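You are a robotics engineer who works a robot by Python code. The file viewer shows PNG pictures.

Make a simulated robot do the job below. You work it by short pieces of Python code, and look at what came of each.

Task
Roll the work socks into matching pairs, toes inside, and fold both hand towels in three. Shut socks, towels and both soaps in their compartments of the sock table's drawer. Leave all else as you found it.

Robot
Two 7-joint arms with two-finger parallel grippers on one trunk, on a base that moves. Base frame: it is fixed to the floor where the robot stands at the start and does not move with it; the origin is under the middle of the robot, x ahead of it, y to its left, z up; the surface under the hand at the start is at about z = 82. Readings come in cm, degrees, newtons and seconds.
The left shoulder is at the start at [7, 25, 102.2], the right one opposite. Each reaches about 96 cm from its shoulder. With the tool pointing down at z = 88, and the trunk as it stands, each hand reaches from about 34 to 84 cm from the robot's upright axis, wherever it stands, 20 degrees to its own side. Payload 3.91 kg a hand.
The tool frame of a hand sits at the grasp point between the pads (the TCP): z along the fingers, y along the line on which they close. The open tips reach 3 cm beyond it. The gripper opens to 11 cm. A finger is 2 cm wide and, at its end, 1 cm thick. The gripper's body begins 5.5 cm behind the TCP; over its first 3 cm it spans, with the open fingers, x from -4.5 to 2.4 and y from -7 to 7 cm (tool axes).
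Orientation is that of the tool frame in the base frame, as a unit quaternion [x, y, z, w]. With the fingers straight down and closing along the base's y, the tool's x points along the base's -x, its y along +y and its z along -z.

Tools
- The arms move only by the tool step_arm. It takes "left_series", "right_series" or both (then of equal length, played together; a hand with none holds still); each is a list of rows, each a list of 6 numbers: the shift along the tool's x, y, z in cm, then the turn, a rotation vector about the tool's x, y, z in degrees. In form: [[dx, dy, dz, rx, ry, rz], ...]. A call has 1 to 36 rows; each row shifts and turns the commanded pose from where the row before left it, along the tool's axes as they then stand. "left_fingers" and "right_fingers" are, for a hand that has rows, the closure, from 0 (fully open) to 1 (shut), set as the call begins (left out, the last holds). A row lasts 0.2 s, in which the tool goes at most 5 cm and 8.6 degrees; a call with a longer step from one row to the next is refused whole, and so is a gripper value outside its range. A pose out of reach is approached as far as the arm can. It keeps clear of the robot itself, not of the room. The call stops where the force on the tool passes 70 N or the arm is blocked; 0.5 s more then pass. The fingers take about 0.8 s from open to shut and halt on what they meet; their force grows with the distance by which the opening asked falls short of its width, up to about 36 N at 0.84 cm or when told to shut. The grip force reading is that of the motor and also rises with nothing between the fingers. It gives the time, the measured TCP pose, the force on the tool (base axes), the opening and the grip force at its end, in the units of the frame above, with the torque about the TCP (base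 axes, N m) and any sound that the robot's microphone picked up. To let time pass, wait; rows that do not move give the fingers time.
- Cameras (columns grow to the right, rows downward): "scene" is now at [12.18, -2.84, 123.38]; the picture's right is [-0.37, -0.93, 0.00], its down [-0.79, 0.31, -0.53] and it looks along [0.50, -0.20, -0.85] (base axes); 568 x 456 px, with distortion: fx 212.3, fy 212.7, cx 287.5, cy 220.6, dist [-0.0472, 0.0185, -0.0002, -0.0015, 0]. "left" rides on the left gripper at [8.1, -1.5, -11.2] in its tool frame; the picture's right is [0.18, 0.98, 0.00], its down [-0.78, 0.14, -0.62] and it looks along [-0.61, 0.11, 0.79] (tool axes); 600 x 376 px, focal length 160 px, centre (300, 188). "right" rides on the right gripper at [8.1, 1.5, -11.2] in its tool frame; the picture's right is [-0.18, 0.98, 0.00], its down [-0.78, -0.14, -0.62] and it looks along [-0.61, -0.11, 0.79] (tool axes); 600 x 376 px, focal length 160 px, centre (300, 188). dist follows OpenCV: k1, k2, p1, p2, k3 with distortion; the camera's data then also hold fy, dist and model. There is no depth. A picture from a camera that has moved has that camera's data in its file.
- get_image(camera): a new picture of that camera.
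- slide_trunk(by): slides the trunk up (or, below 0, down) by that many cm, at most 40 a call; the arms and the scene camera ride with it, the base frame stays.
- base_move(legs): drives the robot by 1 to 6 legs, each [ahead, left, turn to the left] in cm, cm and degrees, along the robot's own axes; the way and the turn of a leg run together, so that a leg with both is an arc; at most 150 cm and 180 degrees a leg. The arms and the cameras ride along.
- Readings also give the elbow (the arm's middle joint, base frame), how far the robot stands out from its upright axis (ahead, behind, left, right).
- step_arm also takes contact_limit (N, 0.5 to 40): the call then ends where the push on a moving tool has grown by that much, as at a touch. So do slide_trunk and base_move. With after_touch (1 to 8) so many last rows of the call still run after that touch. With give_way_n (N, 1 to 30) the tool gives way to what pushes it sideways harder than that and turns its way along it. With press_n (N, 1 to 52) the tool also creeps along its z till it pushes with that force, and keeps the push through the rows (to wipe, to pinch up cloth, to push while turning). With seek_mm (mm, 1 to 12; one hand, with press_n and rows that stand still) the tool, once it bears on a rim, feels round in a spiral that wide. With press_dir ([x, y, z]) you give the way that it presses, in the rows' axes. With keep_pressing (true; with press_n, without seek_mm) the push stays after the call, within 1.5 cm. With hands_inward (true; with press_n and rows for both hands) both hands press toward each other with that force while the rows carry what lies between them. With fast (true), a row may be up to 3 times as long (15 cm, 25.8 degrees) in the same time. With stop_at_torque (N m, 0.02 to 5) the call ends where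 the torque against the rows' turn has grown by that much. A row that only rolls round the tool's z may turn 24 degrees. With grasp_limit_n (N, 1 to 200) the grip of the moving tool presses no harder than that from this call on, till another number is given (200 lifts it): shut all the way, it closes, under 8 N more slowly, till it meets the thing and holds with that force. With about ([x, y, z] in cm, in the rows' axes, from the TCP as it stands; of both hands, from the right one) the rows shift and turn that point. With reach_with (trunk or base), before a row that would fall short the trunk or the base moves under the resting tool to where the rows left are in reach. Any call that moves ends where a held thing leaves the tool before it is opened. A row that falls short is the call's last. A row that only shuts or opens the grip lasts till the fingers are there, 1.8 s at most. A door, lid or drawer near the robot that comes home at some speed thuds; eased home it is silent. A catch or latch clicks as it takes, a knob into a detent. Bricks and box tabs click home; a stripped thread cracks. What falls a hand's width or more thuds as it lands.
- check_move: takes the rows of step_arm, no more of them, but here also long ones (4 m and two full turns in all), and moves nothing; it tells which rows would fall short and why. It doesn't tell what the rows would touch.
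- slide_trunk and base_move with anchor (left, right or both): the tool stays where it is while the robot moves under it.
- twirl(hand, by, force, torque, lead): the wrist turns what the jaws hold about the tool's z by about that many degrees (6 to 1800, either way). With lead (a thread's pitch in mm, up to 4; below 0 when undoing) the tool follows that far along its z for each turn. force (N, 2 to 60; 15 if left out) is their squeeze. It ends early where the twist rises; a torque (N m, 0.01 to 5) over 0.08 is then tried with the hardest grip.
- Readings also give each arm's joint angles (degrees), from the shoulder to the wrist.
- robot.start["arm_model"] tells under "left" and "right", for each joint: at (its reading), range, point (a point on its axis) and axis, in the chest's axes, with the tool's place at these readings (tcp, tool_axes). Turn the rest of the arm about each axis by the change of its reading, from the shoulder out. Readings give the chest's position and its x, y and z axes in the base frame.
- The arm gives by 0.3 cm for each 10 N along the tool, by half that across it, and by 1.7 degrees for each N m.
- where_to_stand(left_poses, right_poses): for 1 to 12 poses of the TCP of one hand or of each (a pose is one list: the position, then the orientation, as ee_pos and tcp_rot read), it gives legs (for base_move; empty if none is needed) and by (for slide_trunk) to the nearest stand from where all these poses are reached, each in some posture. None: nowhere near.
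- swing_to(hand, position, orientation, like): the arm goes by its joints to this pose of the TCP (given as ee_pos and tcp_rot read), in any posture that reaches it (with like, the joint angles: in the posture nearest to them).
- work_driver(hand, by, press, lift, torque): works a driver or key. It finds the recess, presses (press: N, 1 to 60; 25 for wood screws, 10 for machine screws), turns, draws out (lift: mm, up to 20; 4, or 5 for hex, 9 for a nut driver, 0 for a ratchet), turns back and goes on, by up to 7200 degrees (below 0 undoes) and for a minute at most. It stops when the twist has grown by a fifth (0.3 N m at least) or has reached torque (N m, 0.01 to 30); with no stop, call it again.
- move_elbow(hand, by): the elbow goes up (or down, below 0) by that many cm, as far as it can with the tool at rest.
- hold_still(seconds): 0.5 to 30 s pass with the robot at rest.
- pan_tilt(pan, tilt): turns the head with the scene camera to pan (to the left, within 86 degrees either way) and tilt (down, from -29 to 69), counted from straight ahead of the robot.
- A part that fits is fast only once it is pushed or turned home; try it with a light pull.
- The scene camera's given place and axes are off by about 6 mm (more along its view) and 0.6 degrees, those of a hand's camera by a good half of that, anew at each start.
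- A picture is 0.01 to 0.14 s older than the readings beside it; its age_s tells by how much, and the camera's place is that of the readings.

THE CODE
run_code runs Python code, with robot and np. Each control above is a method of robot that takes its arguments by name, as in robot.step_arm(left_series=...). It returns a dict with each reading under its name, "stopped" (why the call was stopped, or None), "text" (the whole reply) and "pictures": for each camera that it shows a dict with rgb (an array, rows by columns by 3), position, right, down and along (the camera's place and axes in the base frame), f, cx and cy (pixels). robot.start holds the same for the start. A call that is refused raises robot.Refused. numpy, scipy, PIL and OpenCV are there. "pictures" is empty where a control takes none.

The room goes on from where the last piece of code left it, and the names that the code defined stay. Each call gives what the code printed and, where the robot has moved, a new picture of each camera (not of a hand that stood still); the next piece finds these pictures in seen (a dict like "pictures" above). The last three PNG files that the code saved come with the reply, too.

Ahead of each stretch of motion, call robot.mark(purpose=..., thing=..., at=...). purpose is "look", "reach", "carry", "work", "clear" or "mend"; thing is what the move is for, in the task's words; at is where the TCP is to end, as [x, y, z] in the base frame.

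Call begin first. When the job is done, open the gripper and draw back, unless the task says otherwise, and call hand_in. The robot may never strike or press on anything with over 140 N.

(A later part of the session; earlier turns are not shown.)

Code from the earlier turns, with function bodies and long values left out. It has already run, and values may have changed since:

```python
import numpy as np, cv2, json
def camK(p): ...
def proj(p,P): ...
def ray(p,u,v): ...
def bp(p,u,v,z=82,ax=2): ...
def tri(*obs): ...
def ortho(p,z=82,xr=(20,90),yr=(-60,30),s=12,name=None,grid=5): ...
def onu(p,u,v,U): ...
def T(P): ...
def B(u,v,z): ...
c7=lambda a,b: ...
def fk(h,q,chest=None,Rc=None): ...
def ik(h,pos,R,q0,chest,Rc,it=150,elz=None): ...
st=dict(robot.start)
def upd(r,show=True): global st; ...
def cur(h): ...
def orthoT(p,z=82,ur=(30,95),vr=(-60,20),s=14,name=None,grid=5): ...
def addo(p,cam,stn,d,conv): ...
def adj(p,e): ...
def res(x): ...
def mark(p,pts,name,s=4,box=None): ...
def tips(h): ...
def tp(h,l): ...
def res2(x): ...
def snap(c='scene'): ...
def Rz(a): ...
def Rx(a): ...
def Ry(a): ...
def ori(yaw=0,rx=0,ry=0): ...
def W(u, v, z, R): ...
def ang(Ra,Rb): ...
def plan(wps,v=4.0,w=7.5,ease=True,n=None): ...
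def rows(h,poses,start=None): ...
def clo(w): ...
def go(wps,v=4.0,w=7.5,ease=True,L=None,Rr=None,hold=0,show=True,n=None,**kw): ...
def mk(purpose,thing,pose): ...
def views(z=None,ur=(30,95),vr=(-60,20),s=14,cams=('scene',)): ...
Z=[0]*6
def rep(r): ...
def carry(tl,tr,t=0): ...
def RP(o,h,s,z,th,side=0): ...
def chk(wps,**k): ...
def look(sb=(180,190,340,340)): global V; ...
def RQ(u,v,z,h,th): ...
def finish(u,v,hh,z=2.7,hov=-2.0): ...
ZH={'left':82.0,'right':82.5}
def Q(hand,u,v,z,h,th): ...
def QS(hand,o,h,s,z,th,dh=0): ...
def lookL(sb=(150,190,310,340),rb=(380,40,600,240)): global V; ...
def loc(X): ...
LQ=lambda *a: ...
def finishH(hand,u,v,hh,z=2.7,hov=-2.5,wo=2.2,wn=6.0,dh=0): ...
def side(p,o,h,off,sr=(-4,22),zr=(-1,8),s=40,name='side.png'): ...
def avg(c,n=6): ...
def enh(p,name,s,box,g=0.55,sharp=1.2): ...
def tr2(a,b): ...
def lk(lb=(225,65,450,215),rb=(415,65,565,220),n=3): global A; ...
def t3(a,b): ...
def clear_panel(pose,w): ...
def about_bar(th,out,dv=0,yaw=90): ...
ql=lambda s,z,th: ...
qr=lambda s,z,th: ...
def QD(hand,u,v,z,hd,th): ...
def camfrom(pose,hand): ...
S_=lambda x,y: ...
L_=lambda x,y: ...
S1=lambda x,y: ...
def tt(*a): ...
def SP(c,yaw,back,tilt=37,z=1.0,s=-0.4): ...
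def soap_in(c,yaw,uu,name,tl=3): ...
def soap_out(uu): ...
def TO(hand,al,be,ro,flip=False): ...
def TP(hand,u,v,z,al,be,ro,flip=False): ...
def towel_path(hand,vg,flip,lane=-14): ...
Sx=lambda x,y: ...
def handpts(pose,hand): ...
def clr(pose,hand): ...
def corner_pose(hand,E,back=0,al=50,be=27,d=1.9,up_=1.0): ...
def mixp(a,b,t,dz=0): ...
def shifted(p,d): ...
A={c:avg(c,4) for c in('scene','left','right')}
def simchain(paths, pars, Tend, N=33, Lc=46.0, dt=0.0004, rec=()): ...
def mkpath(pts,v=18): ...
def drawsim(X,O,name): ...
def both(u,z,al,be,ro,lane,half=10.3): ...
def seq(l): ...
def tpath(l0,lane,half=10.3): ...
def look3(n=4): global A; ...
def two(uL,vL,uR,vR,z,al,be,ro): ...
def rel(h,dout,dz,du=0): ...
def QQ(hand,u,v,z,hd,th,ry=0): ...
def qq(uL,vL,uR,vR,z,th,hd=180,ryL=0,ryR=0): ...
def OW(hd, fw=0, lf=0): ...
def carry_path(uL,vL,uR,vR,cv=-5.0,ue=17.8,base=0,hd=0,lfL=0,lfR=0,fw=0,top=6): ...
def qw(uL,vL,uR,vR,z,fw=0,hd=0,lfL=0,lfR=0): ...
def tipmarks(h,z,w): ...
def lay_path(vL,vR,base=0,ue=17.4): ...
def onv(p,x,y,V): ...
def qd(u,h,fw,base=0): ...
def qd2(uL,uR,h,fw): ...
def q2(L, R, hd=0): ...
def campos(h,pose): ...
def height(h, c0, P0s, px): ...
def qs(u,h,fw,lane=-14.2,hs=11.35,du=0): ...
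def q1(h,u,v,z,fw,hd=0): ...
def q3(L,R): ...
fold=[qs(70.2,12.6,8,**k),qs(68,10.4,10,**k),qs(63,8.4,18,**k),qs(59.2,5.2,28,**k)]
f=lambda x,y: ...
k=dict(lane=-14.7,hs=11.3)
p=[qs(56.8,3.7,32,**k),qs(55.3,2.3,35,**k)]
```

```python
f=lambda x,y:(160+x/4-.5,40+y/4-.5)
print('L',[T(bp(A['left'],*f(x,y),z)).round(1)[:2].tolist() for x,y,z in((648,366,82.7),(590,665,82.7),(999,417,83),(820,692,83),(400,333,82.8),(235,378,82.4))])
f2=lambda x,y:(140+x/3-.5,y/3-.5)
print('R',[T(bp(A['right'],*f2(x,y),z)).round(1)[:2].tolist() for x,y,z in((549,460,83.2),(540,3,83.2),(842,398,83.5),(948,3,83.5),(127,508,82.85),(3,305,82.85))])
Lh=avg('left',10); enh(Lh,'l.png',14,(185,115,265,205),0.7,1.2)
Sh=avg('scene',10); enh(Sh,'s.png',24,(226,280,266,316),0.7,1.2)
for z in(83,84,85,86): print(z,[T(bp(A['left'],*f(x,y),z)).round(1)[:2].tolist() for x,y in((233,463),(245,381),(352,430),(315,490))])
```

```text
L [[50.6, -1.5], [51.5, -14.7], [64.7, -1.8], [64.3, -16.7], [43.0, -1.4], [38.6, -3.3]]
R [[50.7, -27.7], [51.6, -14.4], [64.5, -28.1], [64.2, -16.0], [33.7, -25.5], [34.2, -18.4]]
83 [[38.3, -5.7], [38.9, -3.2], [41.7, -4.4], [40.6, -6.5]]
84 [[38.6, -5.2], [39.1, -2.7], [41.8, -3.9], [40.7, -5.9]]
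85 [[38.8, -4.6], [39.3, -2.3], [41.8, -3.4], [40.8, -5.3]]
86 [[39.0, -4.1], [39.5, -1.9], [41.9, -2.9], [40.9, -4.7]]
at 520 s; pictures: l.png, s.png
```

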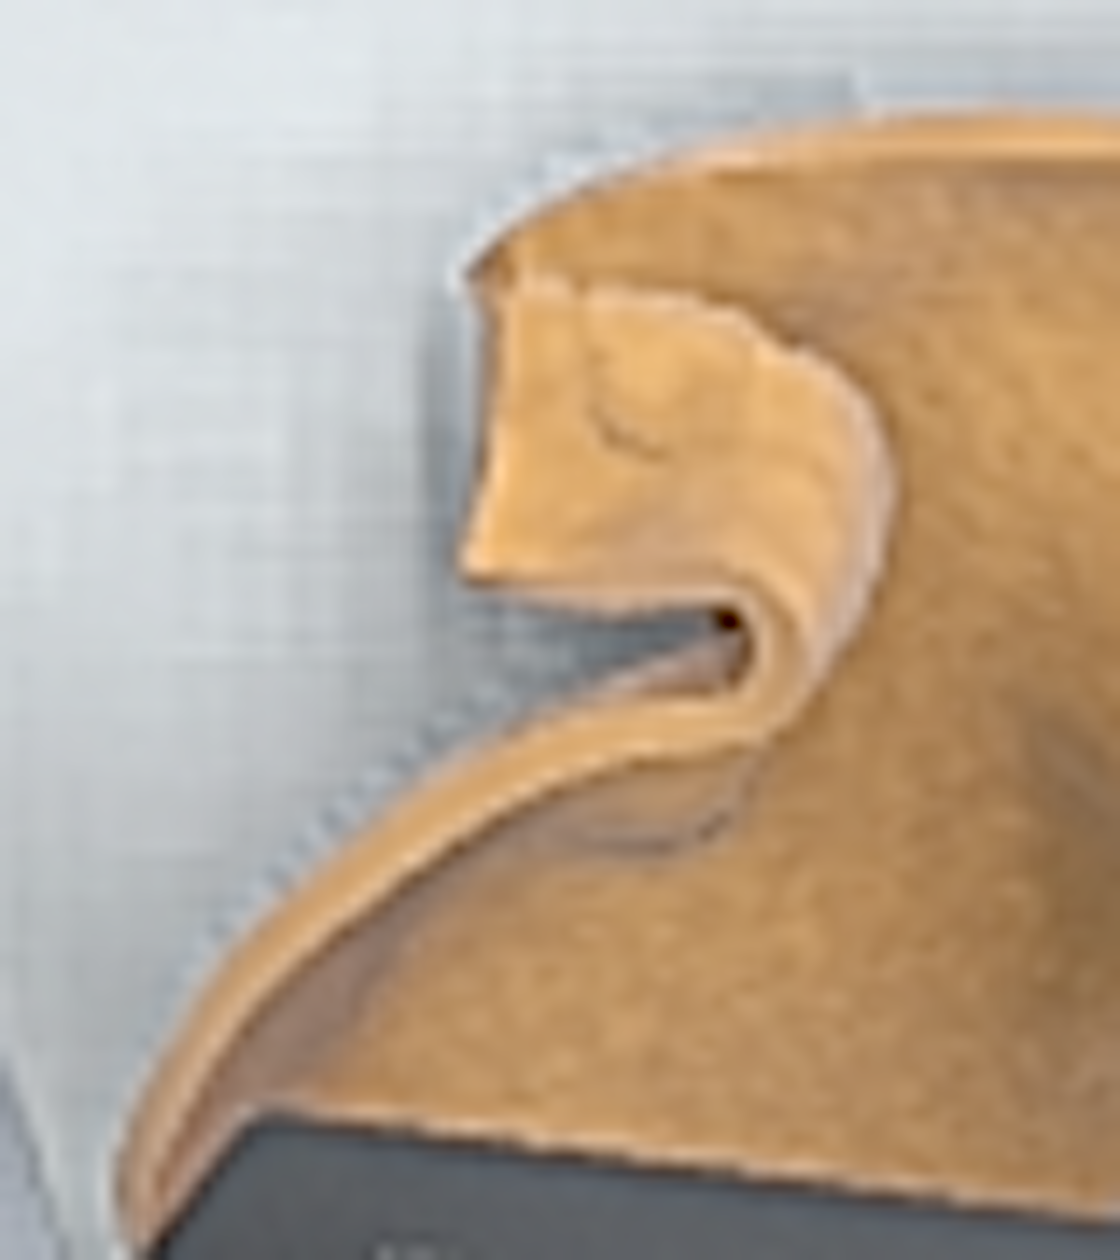

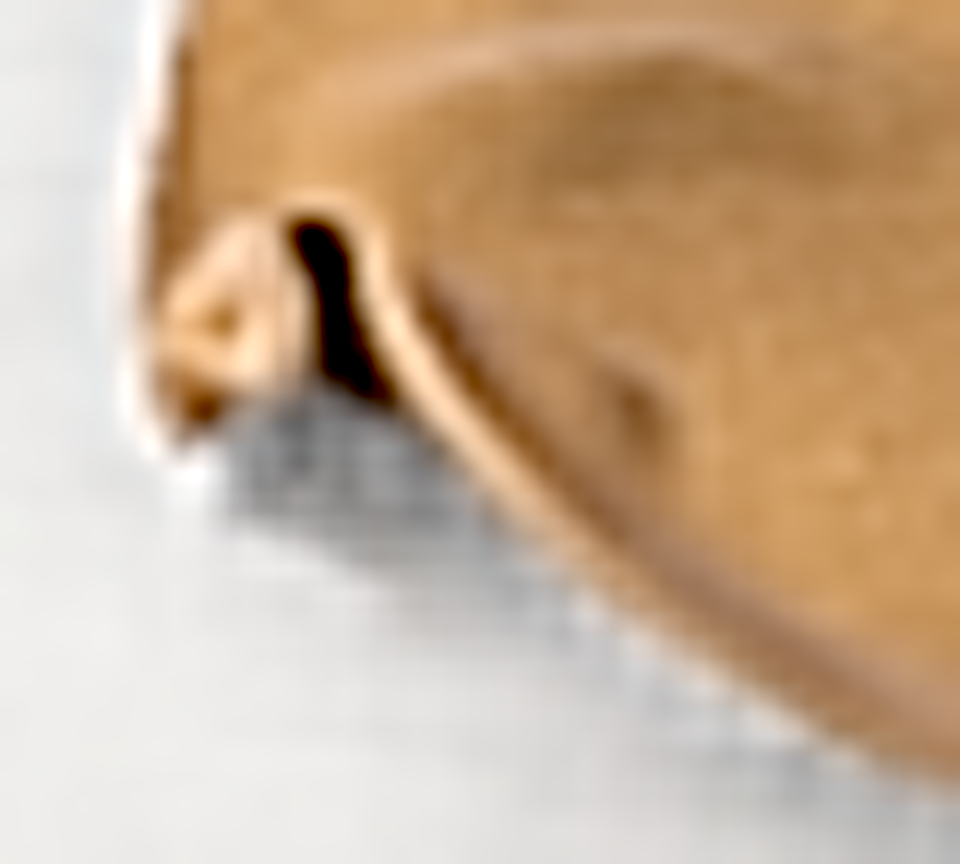

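```python
A0={k_:dict(v_) for k_,v_ in A.items()}
def q4(h,u,v,z,fw=0,hd=0,lf=0): return W(u,v,ZH[h]+z,OW(hd,fw,lf))
hl=q4('left',39.3,-4.3,6.0,5,90); hr=q4('right',52.8,-3.6,2.5,-18,0,18)
wp={'left':[q4('left',42,-3.6,7,10,45),hl],'right':[q4('right',52,-16,6,-10,0,10),hr]}
pl2=plan(wp); print(min(np.min(np.linalg.norm(handpts(a,'left')[:,None]-handpts(b,'right')[None],axis=2)) for a,b in zip(*pl2.values())))
lo=q4('left',39.3,-4.3,2.5,5,90); print(np.min(np.linalg.norm(handpts(lo,'left')[:,None]-handpts(q4('right',52.8,-3.6,0.6,-18,0,18),'right')[None],axis=2)))
c=chk({'left':wp['left']+[lo,q4('left',32,-1,2,10,90)],'right':wp['right']+[q4('right',52.8,-3.6,0.6,-18,0,18)]*2},v=3.5,w=8.4)
```

```text
4.890364322269461
5.148086860478575
18 rows: every row is in reach
at 520 s; pictures: scene
```

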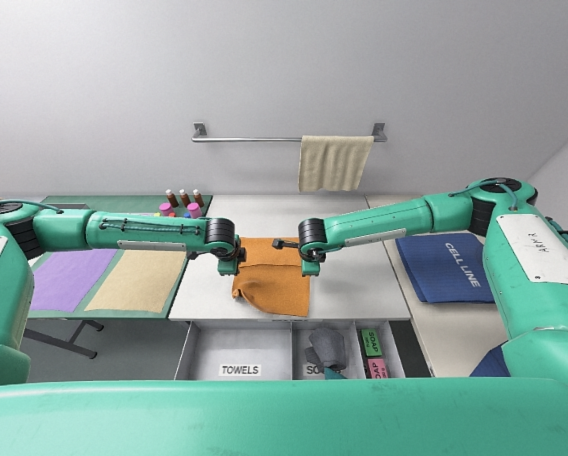

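```python
mk('mend','orange hand towel',hl)
r=go(wp,v=3.5,w=8.4,L=2.4,Rr=0.3)
look3(8); enh(A['left'],'l.png',9,(240,90,370,200),0.7,1.2); enh(A['right'],'r.png',5,(100,60,360,220),0.9,1.0); enh(A['scene'],'s.png',6,(190,215,350,335),0.7,0.8)
```

```text
t 523.0 stopped None
  left tip [39.24 -4.3  87.83] z [ 0.09 -0.   -1.  ] y [-0.  1. -0.] F [-0.2, 0.5, -0.1] w 2.43 g 0.1 q [70, 43, -96, 126, 62, -83, 86] el [ 32.  32. 115.]
  right tip [52.93 -3.55 85.13] z [-0.29  0.31 -0.9 ] y [ 0.95 -0.   -0.31] F [-0.1, 0.2, 0.5] w 0.23 g 0.0 q [73, 0, -94, 62, -79, 70, -30] el [ 41. -42. 113.]
at 523 s; pictures: scene, right, left, l.png, r.png, s.png
```

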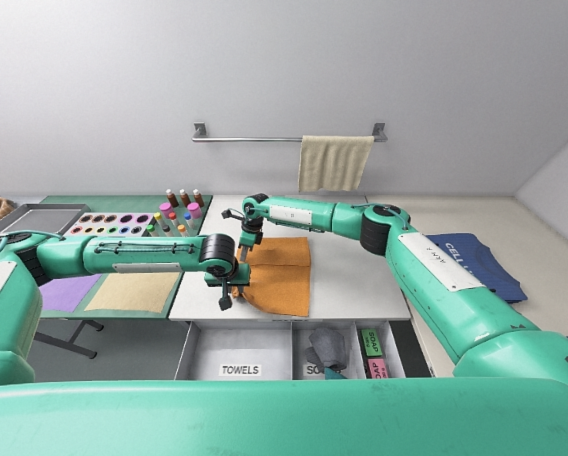

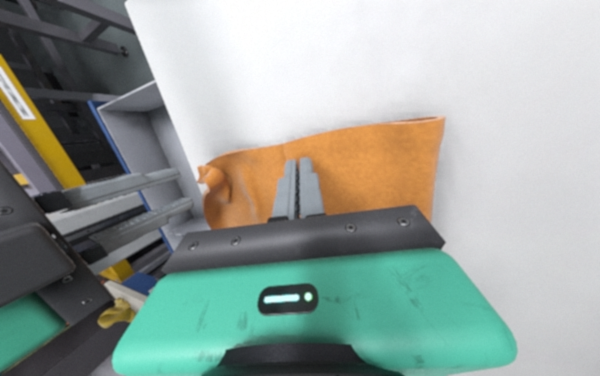

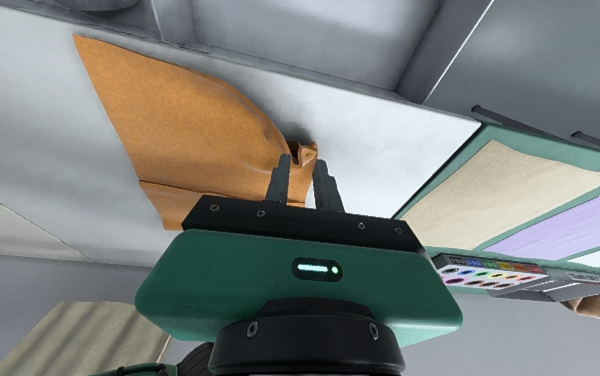

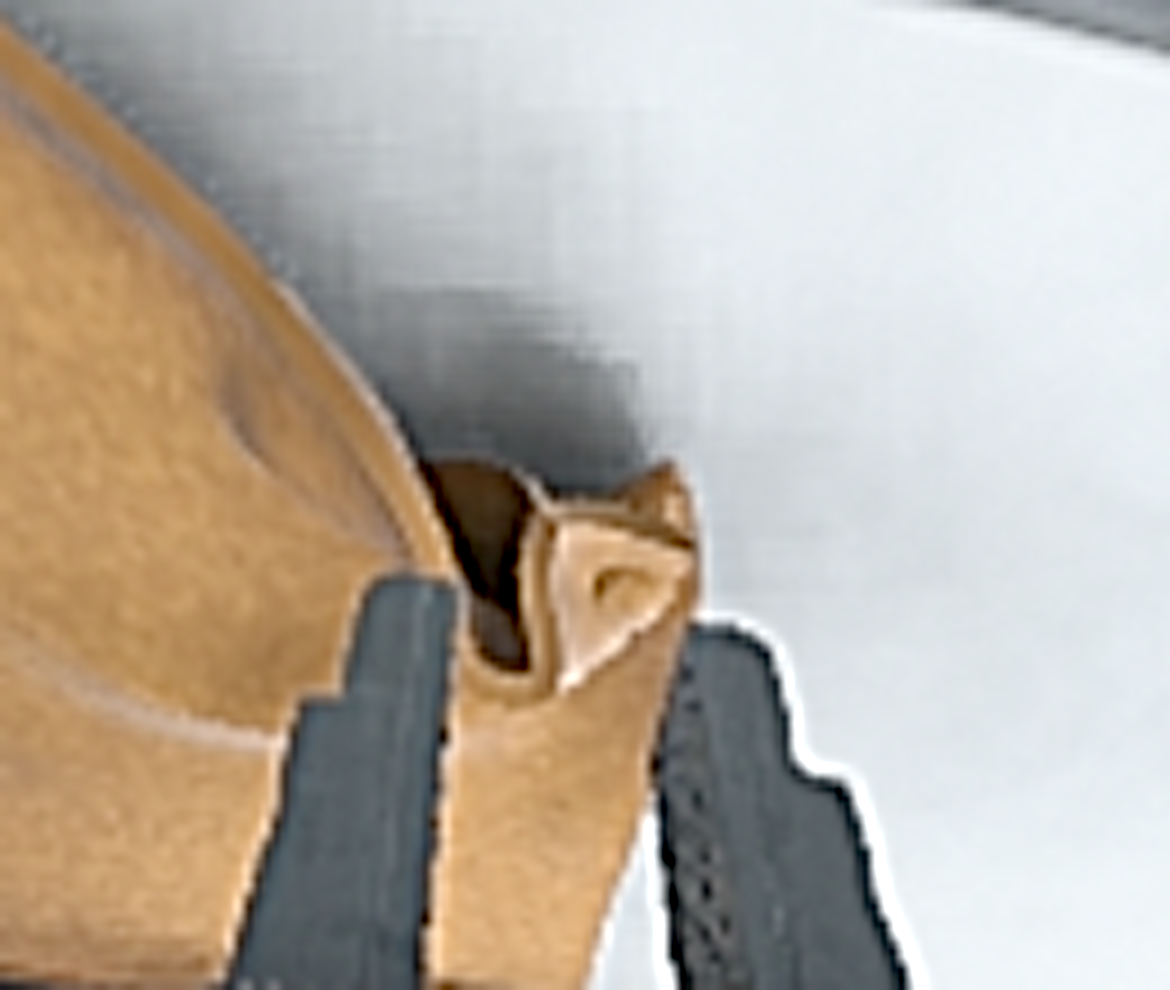

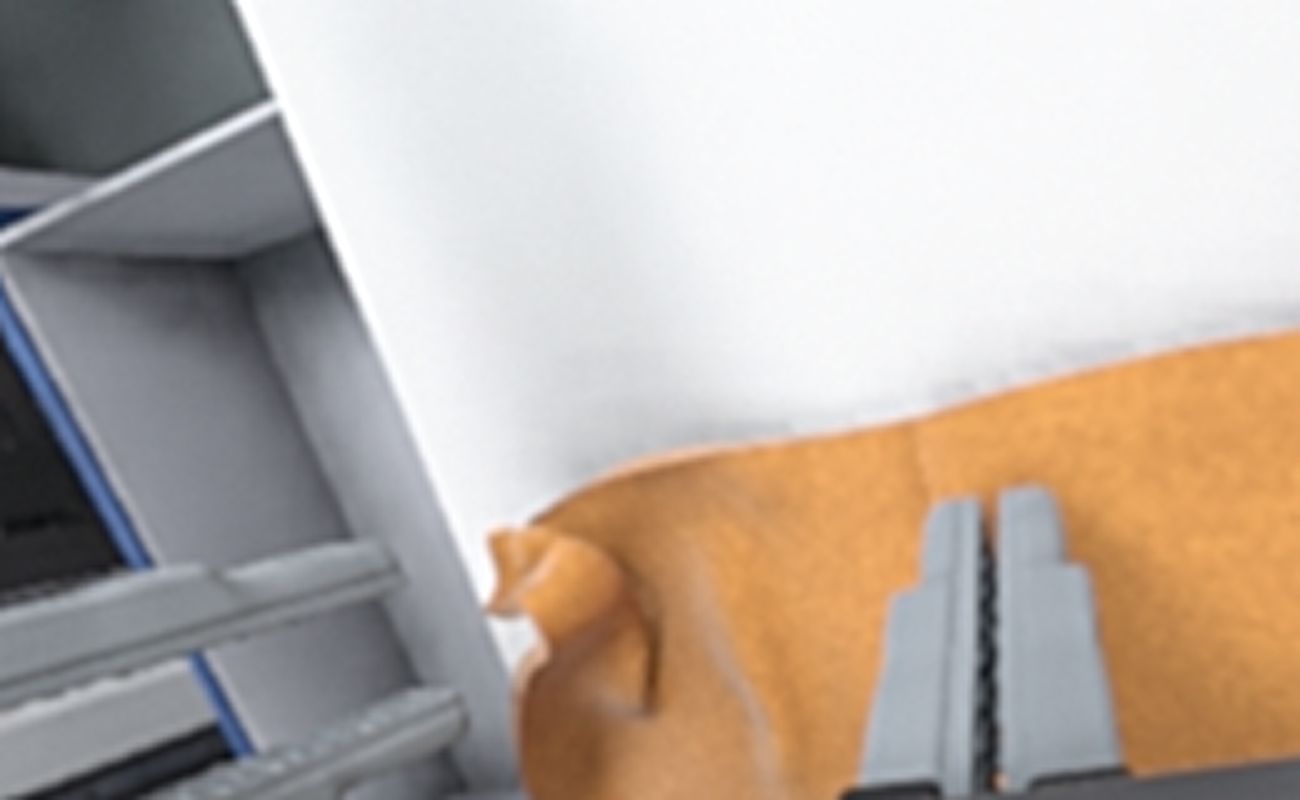

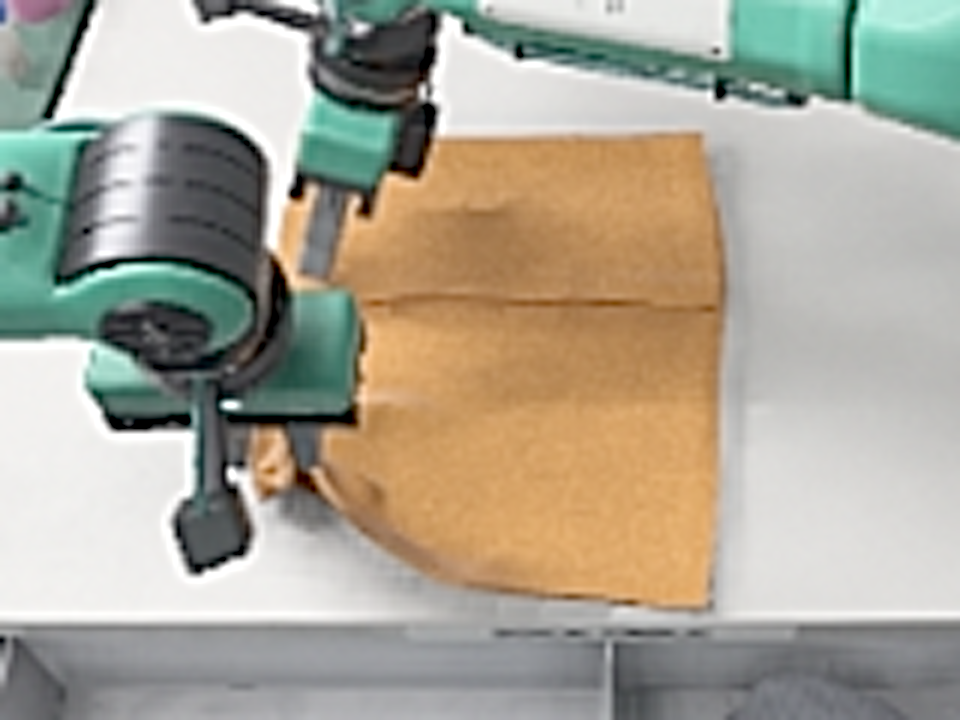

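```python
fa=lambda x,y:(185+x/14-.5,115+y/14-.5); fl=lambda x,y:(240+x/9-.5,90+y/9-.5); fr=lambda x,y:(100+x/5-.5,60+y/5-.5)
for nm,a,b,c_ in(('C',(465,575),(548,515),(487,610)),('S',(510,290),(693,548),(490,535)),('W',(800,660),(510,695),(548,660)),('P',(650,400),(622,580),(520,560)),('foot',(465,272),(670,462),None),('back',(895,470),(565,690),None)):
    X,e=tri((A0['left'],*fa(*a)),(A['left'],*fl(*b))); s=f'{nm} {T(X).round(2)} {e}'
    if c_: X,e=tri((A['right'],*fr(*c_)),(A['left'],*fl(*b))); s+=f'   with right {T(X).round(2)} {e}'
    print(s)
```

```text
C [38.79 -4.58 85.07] [0.04, 0.04]   with right [38.36 -4.3  85.71] [0.31, 0.31]
S [39.21 -2.57 84.48] [0.04, 0.04]   with right [38.79 -2.41 85.15] [0.27, 0.27]
W [41.16 -4.69 85.76] [0.11, 0.11]   with right [40.72 -4.94 86.33] [0.28, 0.28]
P [40.03 -3.38 84.26] [0.09, 0.09]   with right [39.44 -3.16 85.08] [0.28, 0.28]
foot [38.68 -2.96 83.26] [0.04, 0.04]
back [41.84 -3.77 84.39] [0.05, 0.05]
at 523 s; pictures: none, as the robot has not moved
```

```python
tg=W(39.8,-4.75,84.75,OW(0,55)); pre=(tg[0]-3.5*tg[1][:,2],tg[1])
wp={'left':[q4('left',37.5,-4.5,6.2,28,45),pre],'right':[q4('right',52.8,-3.4,2.1,-18,0,18),q4('right',52.7,-3.3,1.7,-18,0,18)]}
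c=chk({'left':wp['left']+[tg,W(33.5,-1.5,84,OW(0,55))],'right':wp['right']+wp['right'][-1:]*2},v=3,w=8.4)
if 'every row' in c['text']:
    mk('mend','orange hand towel',tg)
    r=go(wp,v=3,w=8.4,show=False)
    r=go({'right':[q4('right',52.7,-3.3,0.2,-18,0,18)]},n=5,ease=False,contact_limit=18)
    look3(8); enh(A['left'],'l.png',9,(240,90,370,200),0.7,1.2); enh(A['right'],'r.png',5,(100,60,360,220),0.9,1.0)
```

```text
20 rows: every row is in reach
t 528.0 stopped None
  left tip [36.88 -4.78 86.85] z [ 0.82  0.   -0.58] y [ 0.58 -0.01  0.82] F [-0.1, 0.8, -1.0] w 2.43 g 0.1 q [71, 31, -132, 137, -7, -103, 33] el [ 36.  25. 113.]
  right tip [52.79 -3.2  83.43] z [-0.29  0.31 -0.9 ] y [ 0.95  0.01 -0.3 ] F [-0.6, -1.0, 16.8] w 0.15 g 0.0 q [71, -1, -95, 59, -79, 70, -32] el [ 41. -41. 112.]
at 528 s; pictures: scene, right, left, l.png, r.png
```

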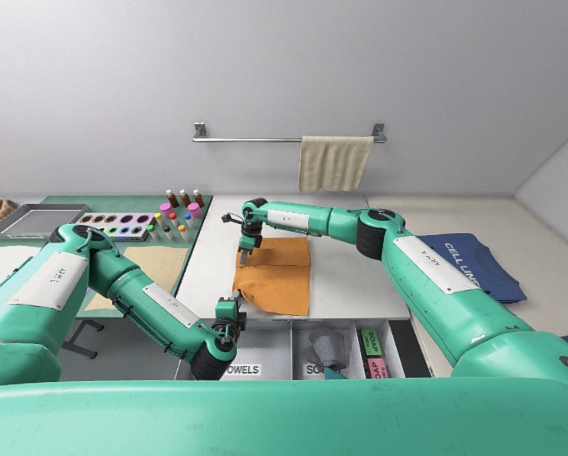

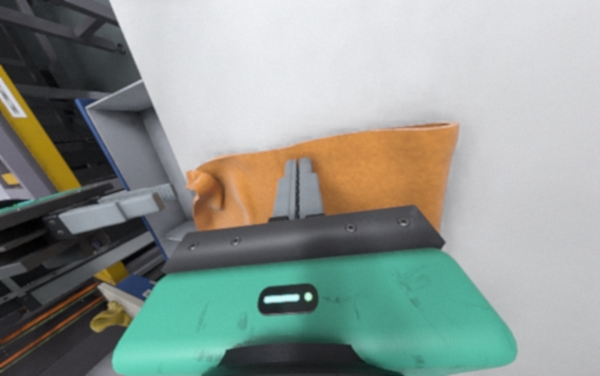

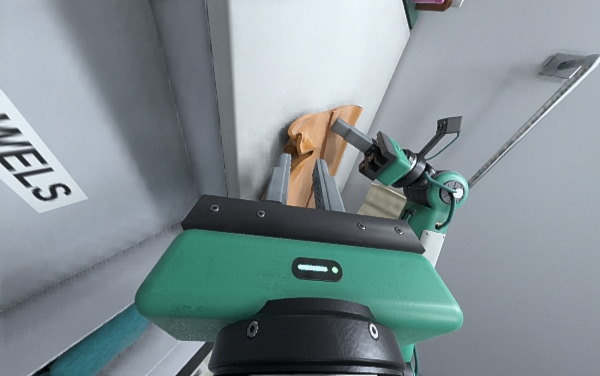

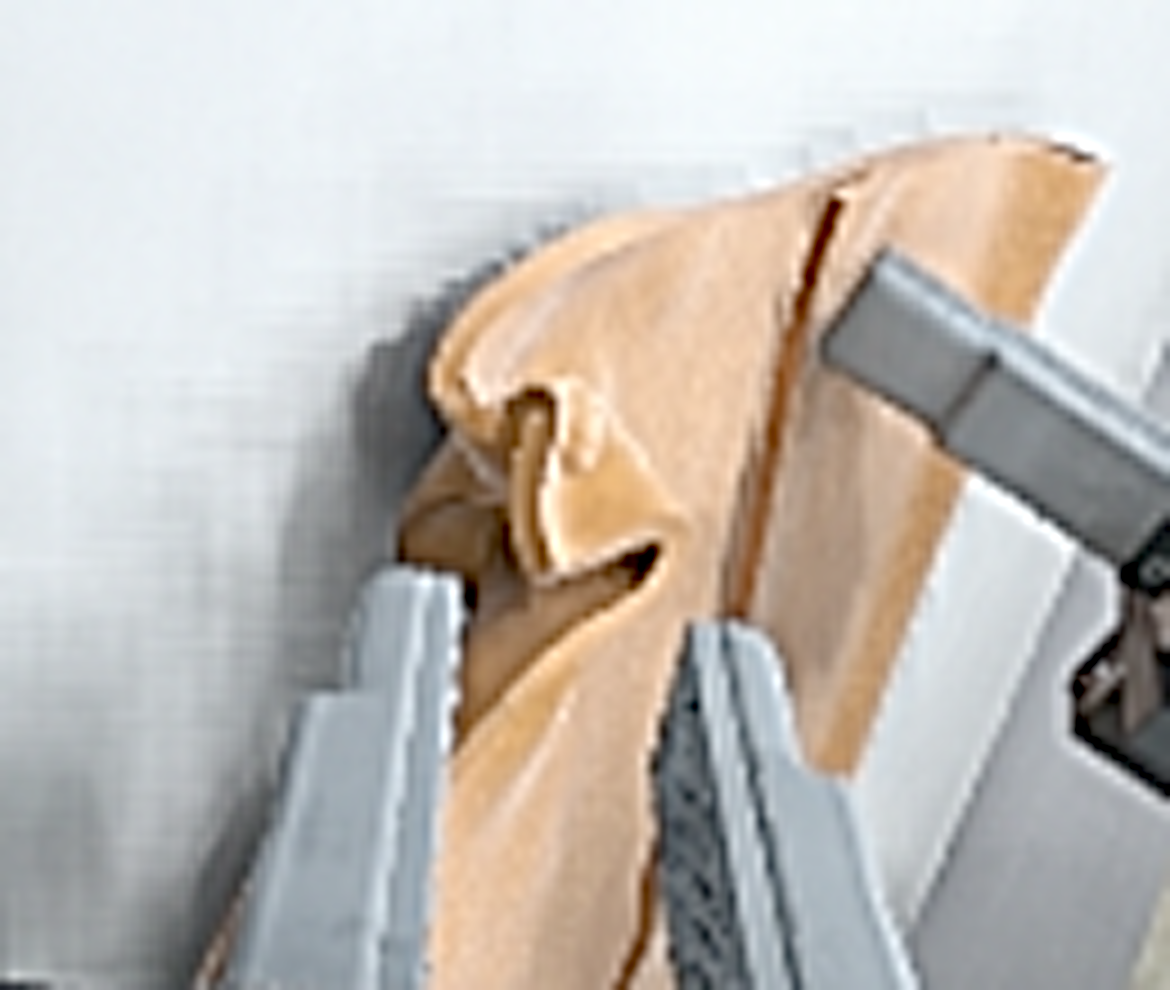

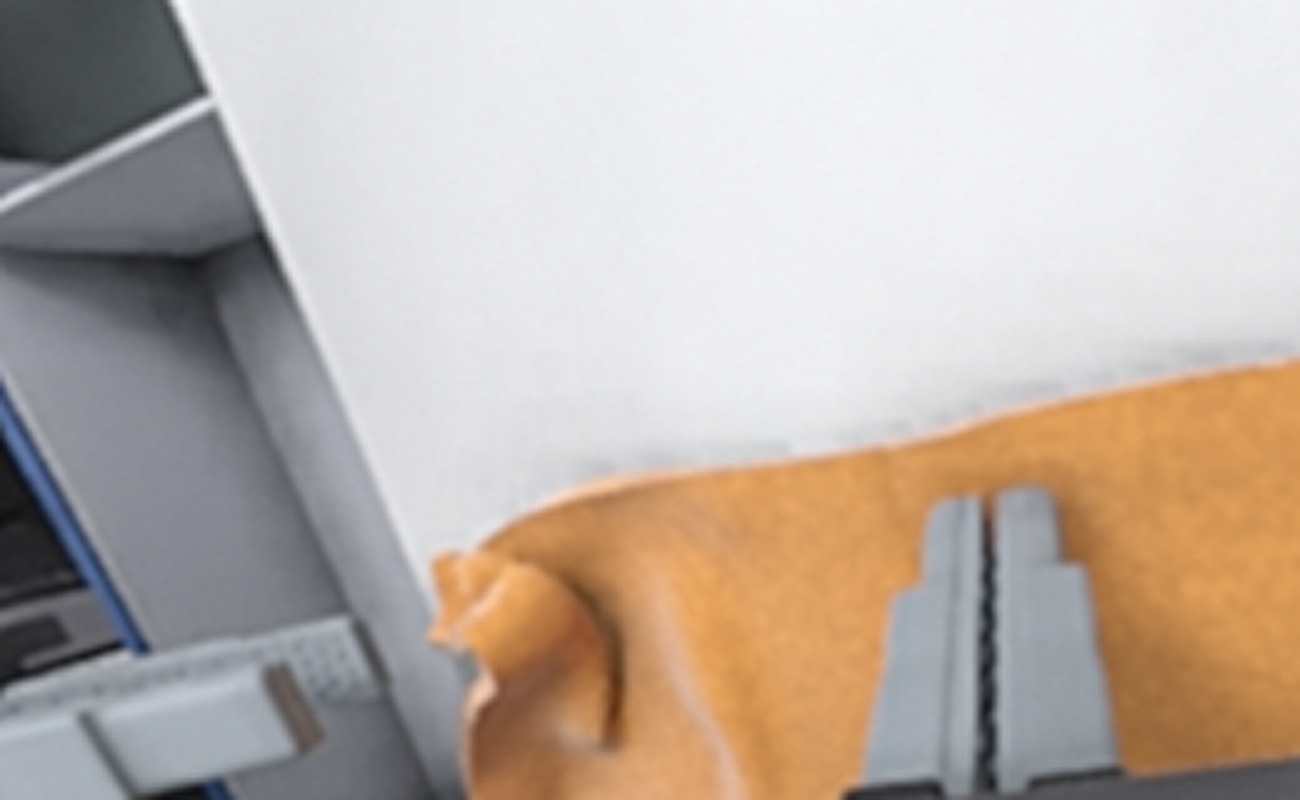

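```python
import inspect
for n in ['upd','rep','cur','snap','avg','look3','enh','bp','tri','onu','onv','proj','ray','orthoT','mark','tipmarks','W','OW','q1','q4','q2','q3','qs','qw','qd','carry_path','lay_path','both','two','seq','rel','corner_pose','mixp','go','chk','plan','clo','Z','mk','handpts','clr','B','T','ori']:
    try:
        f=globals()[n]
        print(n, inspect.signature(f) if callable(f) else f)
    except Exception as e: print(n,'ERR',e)
print(tg)
print(st.keys() if isinstance(st,dict) else type(st))
look3(3)
enh(A['left'],'l.png',2)
enh(A['scene'],'s.png',2)
enh(A['right'],'r.png',2)
```

```text
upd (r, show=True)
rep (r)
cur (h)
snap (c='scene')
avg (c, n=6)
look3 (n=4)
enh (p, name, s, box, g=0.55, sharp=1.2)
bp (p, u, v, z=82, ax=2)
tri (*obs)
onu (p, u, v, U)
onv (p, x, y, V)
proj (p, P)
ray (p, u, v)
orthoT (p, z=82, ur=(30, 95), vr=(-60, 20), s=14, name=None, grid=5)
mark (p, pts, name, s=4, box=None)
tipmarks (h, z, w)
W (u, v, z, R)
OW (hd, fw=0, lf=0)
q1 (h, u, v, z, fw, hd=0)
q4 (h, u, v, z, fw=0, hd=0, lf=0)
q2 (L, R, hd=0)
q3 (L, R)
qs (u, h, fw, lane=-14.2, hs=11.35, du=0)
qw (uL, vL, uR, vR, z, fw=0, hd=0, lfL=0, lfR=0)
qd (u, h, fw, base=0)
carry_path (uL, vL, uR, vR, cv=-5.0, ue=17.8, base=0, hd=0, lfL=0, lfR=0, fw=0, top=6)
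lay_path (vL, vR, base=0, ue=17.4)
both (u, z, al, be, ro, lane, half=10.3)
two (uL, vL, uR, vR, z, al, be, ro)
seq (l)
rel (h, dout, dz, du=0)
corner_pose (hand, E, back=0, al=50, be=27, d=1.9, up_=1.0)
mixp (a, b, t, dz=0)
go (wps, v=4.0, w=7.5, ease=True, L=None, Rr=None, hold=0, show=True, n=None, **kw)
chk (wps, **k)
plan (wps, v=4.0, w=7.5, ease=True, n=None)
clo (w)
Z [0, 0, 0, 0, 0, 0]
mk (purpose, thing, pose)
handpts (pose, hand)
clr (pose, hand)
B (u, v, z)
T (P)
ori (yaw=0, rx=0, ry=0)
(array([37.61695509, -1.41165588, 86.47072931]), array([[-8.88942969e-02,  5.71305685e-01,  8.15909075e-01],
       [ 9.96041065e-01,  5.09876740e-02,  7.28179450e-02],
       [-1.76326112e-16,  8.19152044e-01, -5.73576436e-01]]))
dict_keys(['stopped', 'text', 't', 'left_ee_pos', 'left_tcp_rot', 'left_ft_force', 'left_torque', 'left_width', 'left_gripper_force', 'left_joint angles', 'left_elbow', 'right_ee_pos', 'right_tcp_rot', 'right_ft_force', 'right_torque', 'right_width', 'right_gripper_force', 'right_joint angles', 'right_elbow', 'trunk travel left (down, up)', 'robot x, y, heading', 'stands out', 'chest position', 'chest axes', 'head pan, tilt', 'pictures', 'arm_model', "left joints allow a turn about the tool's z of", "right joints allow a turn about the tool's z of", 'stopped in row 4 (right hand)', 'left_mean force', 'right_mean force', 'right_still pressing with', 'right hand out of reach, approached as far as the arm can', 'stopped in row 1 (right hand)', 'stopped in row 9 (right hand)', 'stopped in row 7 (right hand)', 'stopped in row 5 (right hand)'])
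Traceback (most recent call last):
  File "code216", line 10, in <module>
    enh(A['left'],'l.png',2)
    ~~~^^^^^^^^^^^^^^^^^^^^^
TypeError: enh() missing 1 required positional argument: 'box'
at 528 s; pictures: none, as the robot has not moved
```

```python
from PIL import Image
print(type(A['left']), A['left'].keys() if isinstance(A['left'],dict) else '')
enh(A['left'],'l.png',2,(0,0,600,376))
enh(A['scene'],'s.png',2,(0,0,568,456))
enh(A['right'],'r.png',2,(0,0,600,376))
import dis
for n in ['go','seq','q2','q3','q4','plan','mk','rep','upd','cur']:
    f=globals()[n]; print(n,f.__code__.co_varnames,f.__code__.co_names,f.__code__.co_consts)
print(T(cur('left')[0]),T(cur('right')[0]))
print(st['left_joint angles'],st['right_joint angles'])
```

```text
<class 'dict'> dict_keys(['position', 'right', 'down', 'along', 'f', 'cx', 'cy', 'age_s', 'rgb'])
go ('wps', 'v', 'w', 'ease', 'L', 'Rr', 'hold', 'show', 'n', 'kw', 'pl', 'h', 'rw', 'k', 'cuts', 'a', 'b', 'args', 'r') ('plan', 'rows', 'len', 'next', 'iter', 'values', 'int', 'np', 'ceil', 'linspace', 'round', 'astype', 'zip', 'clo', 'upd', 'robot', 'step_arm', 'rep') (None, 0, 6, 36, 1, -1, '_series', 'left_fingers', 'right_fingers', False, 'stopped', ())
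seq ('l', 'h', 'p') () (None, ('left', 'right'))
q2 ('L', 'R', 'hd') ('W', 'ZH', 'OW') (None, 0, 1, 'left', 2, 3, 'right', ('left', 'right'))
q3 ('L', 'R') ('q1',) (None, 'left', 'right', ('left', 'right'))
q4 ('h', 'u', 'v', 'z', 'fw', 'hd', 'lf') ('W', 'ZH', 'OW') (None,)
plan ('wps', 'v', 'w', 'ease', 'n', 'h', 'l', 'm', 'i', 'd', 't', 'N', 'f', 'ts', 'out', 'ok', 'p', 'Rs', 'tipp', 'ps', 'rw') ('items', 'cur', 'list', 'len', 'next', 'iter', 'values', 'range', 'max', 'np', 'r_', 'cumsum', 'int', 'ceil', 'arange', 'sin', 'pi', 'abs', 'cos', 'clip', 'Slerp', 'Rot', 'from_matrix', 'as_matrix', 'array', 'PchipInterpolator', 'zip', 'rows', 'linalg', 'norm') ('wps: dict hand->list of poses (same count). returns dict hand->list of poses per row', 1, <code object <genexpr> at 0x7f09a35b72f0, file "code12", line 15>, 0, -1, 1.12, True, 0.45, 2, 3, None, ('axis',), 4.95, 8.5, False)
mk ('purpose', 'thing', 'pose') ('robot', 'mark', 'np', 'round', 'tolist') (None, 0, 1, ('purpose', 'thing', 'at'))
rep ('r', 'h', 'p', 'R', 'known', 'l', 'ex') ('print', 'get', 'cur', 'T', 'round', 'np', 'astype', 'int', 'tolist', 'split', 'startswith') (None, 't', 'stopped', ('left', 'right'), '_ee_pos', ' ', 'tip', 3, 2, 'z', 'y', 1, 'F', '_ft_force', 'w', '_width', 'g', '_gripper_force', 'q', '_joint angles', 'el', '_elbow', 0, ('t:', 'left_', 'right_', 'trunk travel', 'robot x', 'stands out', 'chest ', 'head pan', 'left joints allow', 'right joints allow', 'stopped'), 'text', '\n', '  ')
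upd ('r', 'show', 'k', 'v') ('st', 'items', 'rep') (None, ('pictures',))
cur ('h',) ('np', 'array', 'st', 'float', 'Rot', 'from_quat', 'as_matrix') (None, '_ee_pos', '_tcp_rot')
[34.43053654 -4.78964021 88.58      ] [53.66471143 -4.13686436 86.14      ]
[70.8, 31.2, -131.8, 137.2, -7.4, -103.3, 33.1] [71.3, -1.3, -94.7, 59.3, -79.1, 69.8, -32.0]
at 528 s; pictures: l.png, s.png, r.png
```

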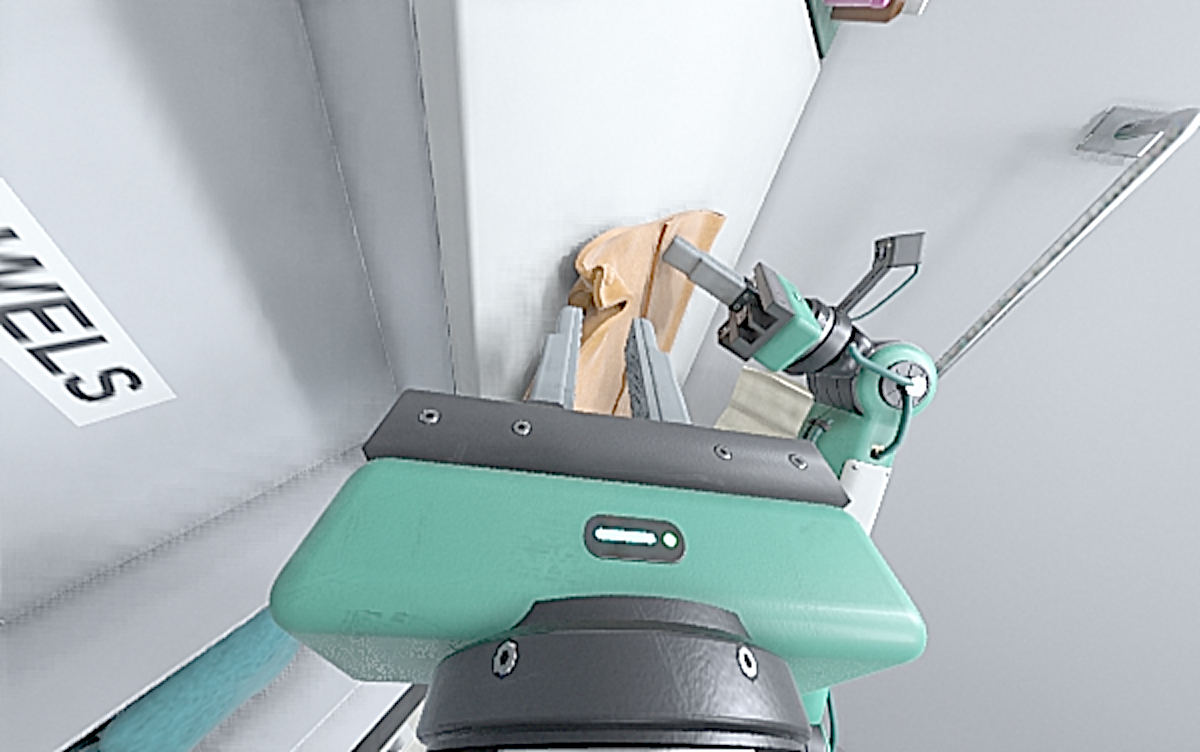

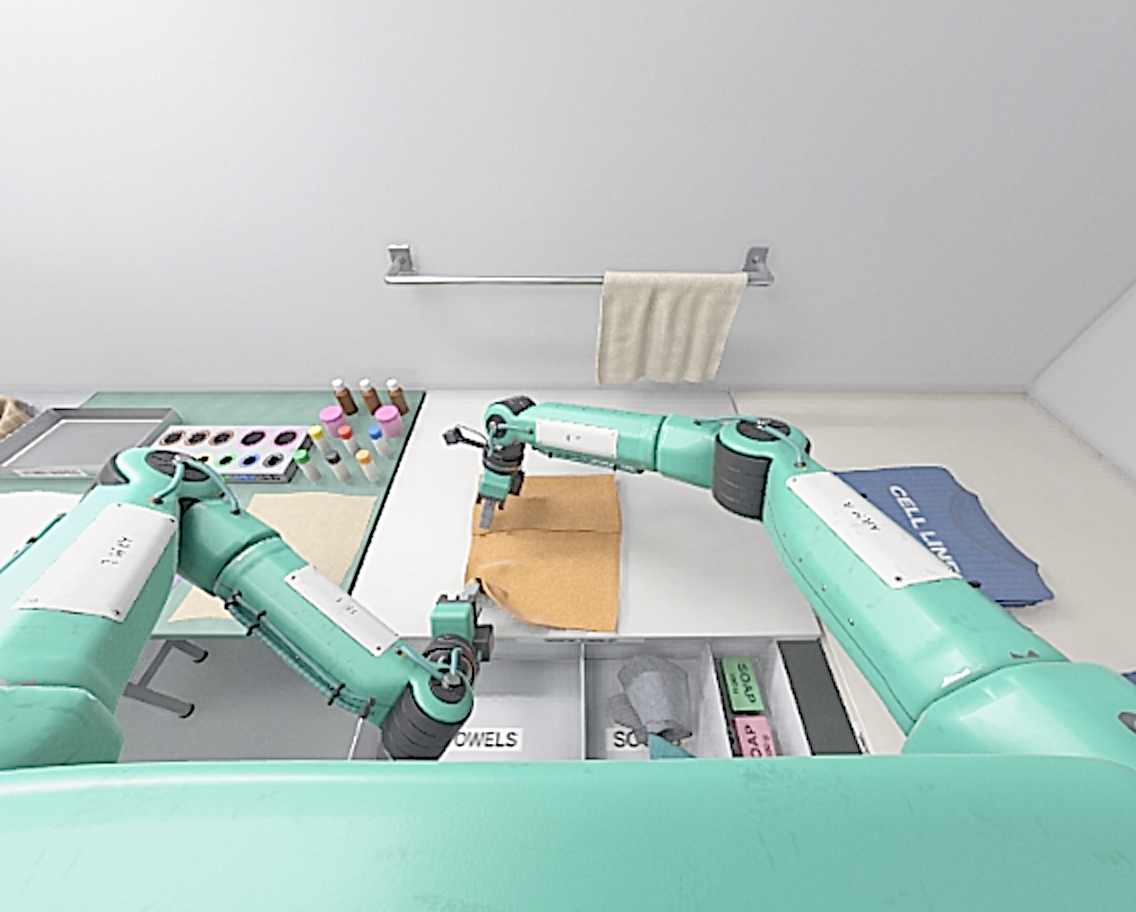

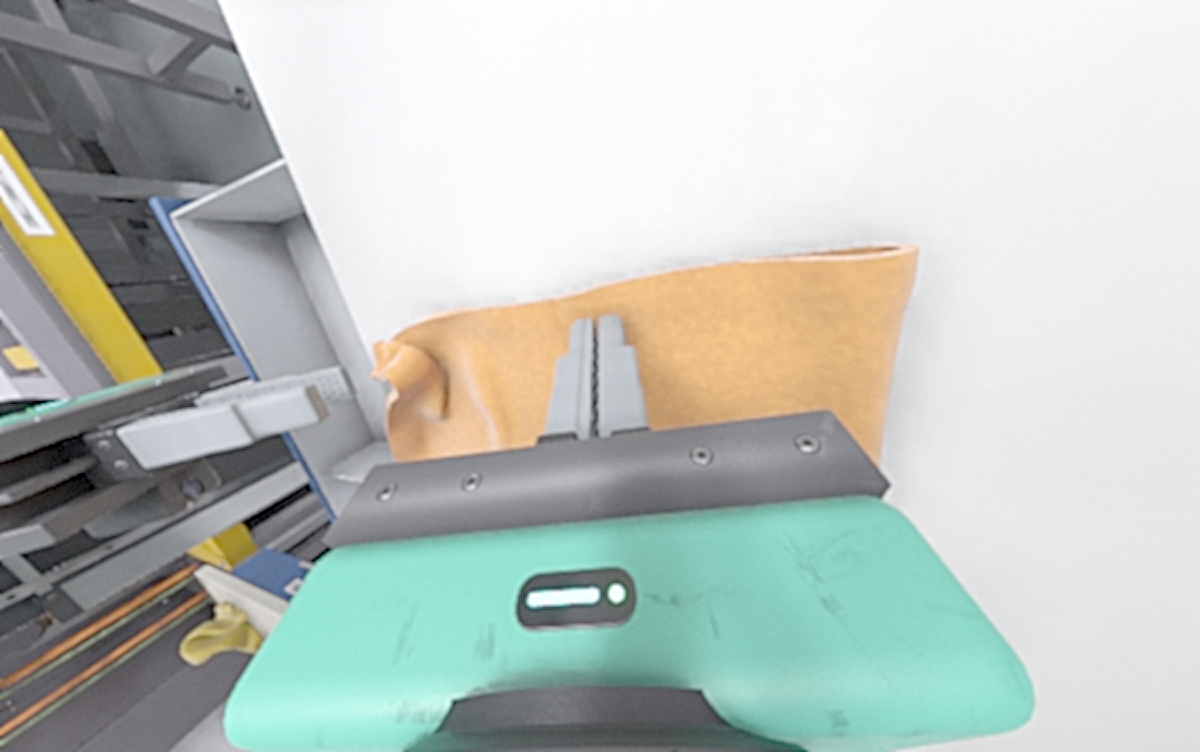

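```python
look3(8)
enh(A['left'],'l.png',10,(260,105,350,185))
enh(A['right'],'r.png',10,(160,145,250,235))
enh(A['scene'],'s.png',10,(215,265,295,325))
print(T(tg[0]),T(tg[0]+3*tg[1][:,2]))
print(OW(0,55))
print(OW(0,0))
print(OW(180,0))
```

```text
[37.34254387 -4.75       86.47072931] [39.8  -4.75 84.75]
[[-8.88942969e-02  5.71305685e-01  8.15909075e-01]
 [ 9.96041065e-01  5.09876740e-02  7.28179450e-02]
 [-1.76326112e-16  8.19152044e-01 -5.73576436e-01]]
[[-0.0888943   0.99604107  0.        ]
 [ 0.99604107  0.0888943   0.        ]
 [ 0.          0.         -1.        ]]
[[ 0.0888943  -0.99604107  0.        ]
 [-0.99604107 -0.0888943   0.        ]
 [ 0.          0.         -1.        ]]
at 528 s; pictures: l.png, r.png, s.png
```

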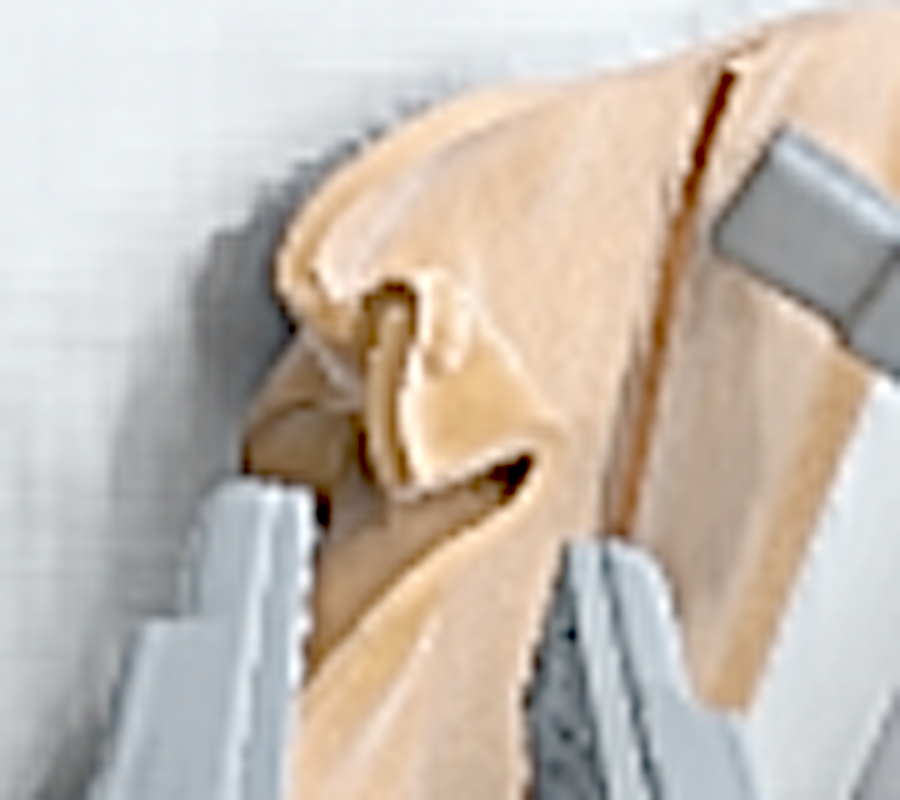

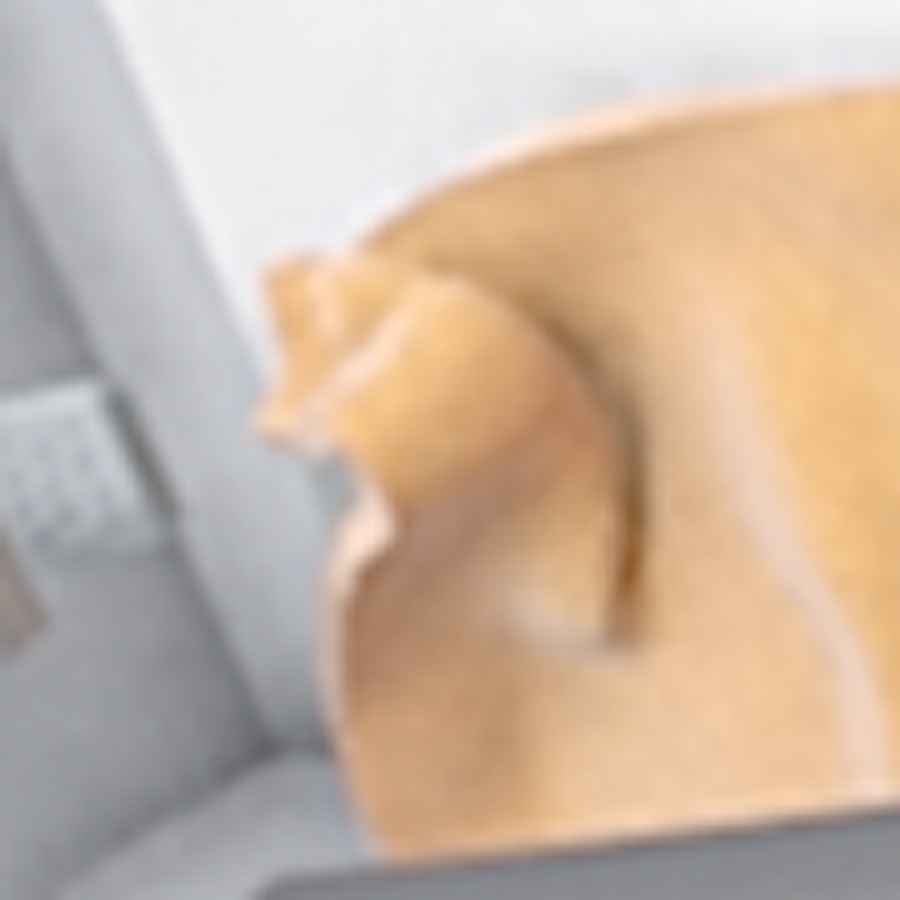

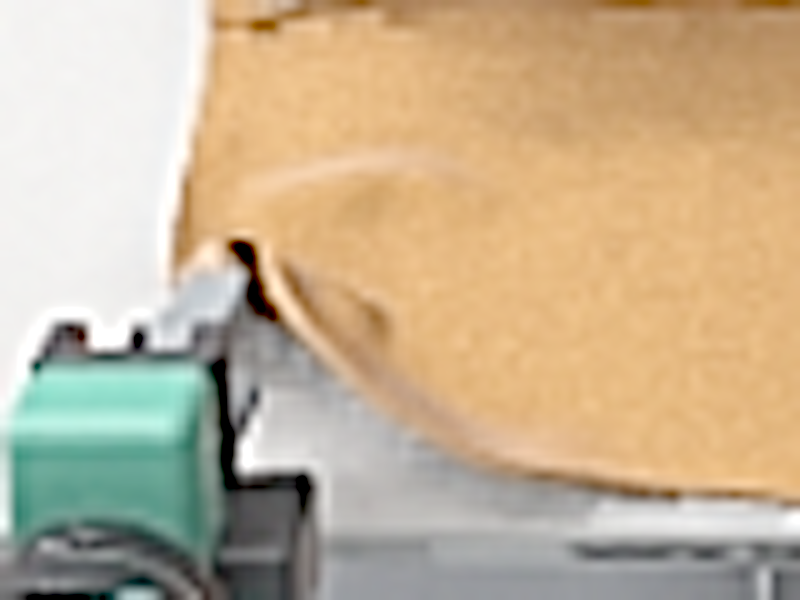

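```python
mk('mend','orange towel',tg)
r=go({'left':[tg]},v=2.0)
r=upd(robot.step_arm(left_series=[Z],left_fingers=1.0,grasp_limit_n=14))
look3(6)
enh(A['left'],'l.png',10,(260,115,350,195))
enh(A['right'],'r.png',10,(160,145,250,235))
```

```text
t 529.0 stopped None
  left tip [39.86 -4.69 84.75] z [ 0.82 -0.   -0.57] y [0.57 0.   0.82] F [-0.2, 0.9, -0.8] w 2.43 g 0.1 q [66, 36, -126, 132, -10, -96, 28] el [ 33.  28. 111.]
  right tip [52.79 -3.21 83.44] z [-0.29  0.31 -0.9 ] y [ 0.95  0.   -0.31] F [-0.8, -0.5, 16.4] w 0.15 g 0.1 q [71, -1, -95, 59, -79, 70, -32] el [ 41. -41. 112.]
t 531.5 stopped None
  left tip [39.86 -4.78 84.66] z [ 0.82 -0.   -0.57] y [0.57 0.   0.82] F [0.0, 0.6, -1.1] w 0.3 g 16.3 q [66, 36, -126, 132, -10, -96, 28] el [ 33.  28. 111.]
  right tip [52.79 -3.21 83.44] z [-0.29  0.31 -0.9 ] y [ 0.95  0.   -0.31] F [-0.7, -0.9, 16.4] w 0.15 g 0.0 q [71, -1, -95, 59, -79, 70, -32] el [ 41. -41. 112.]
at 532 s; pictures: scene, left, l.png, r.png
```

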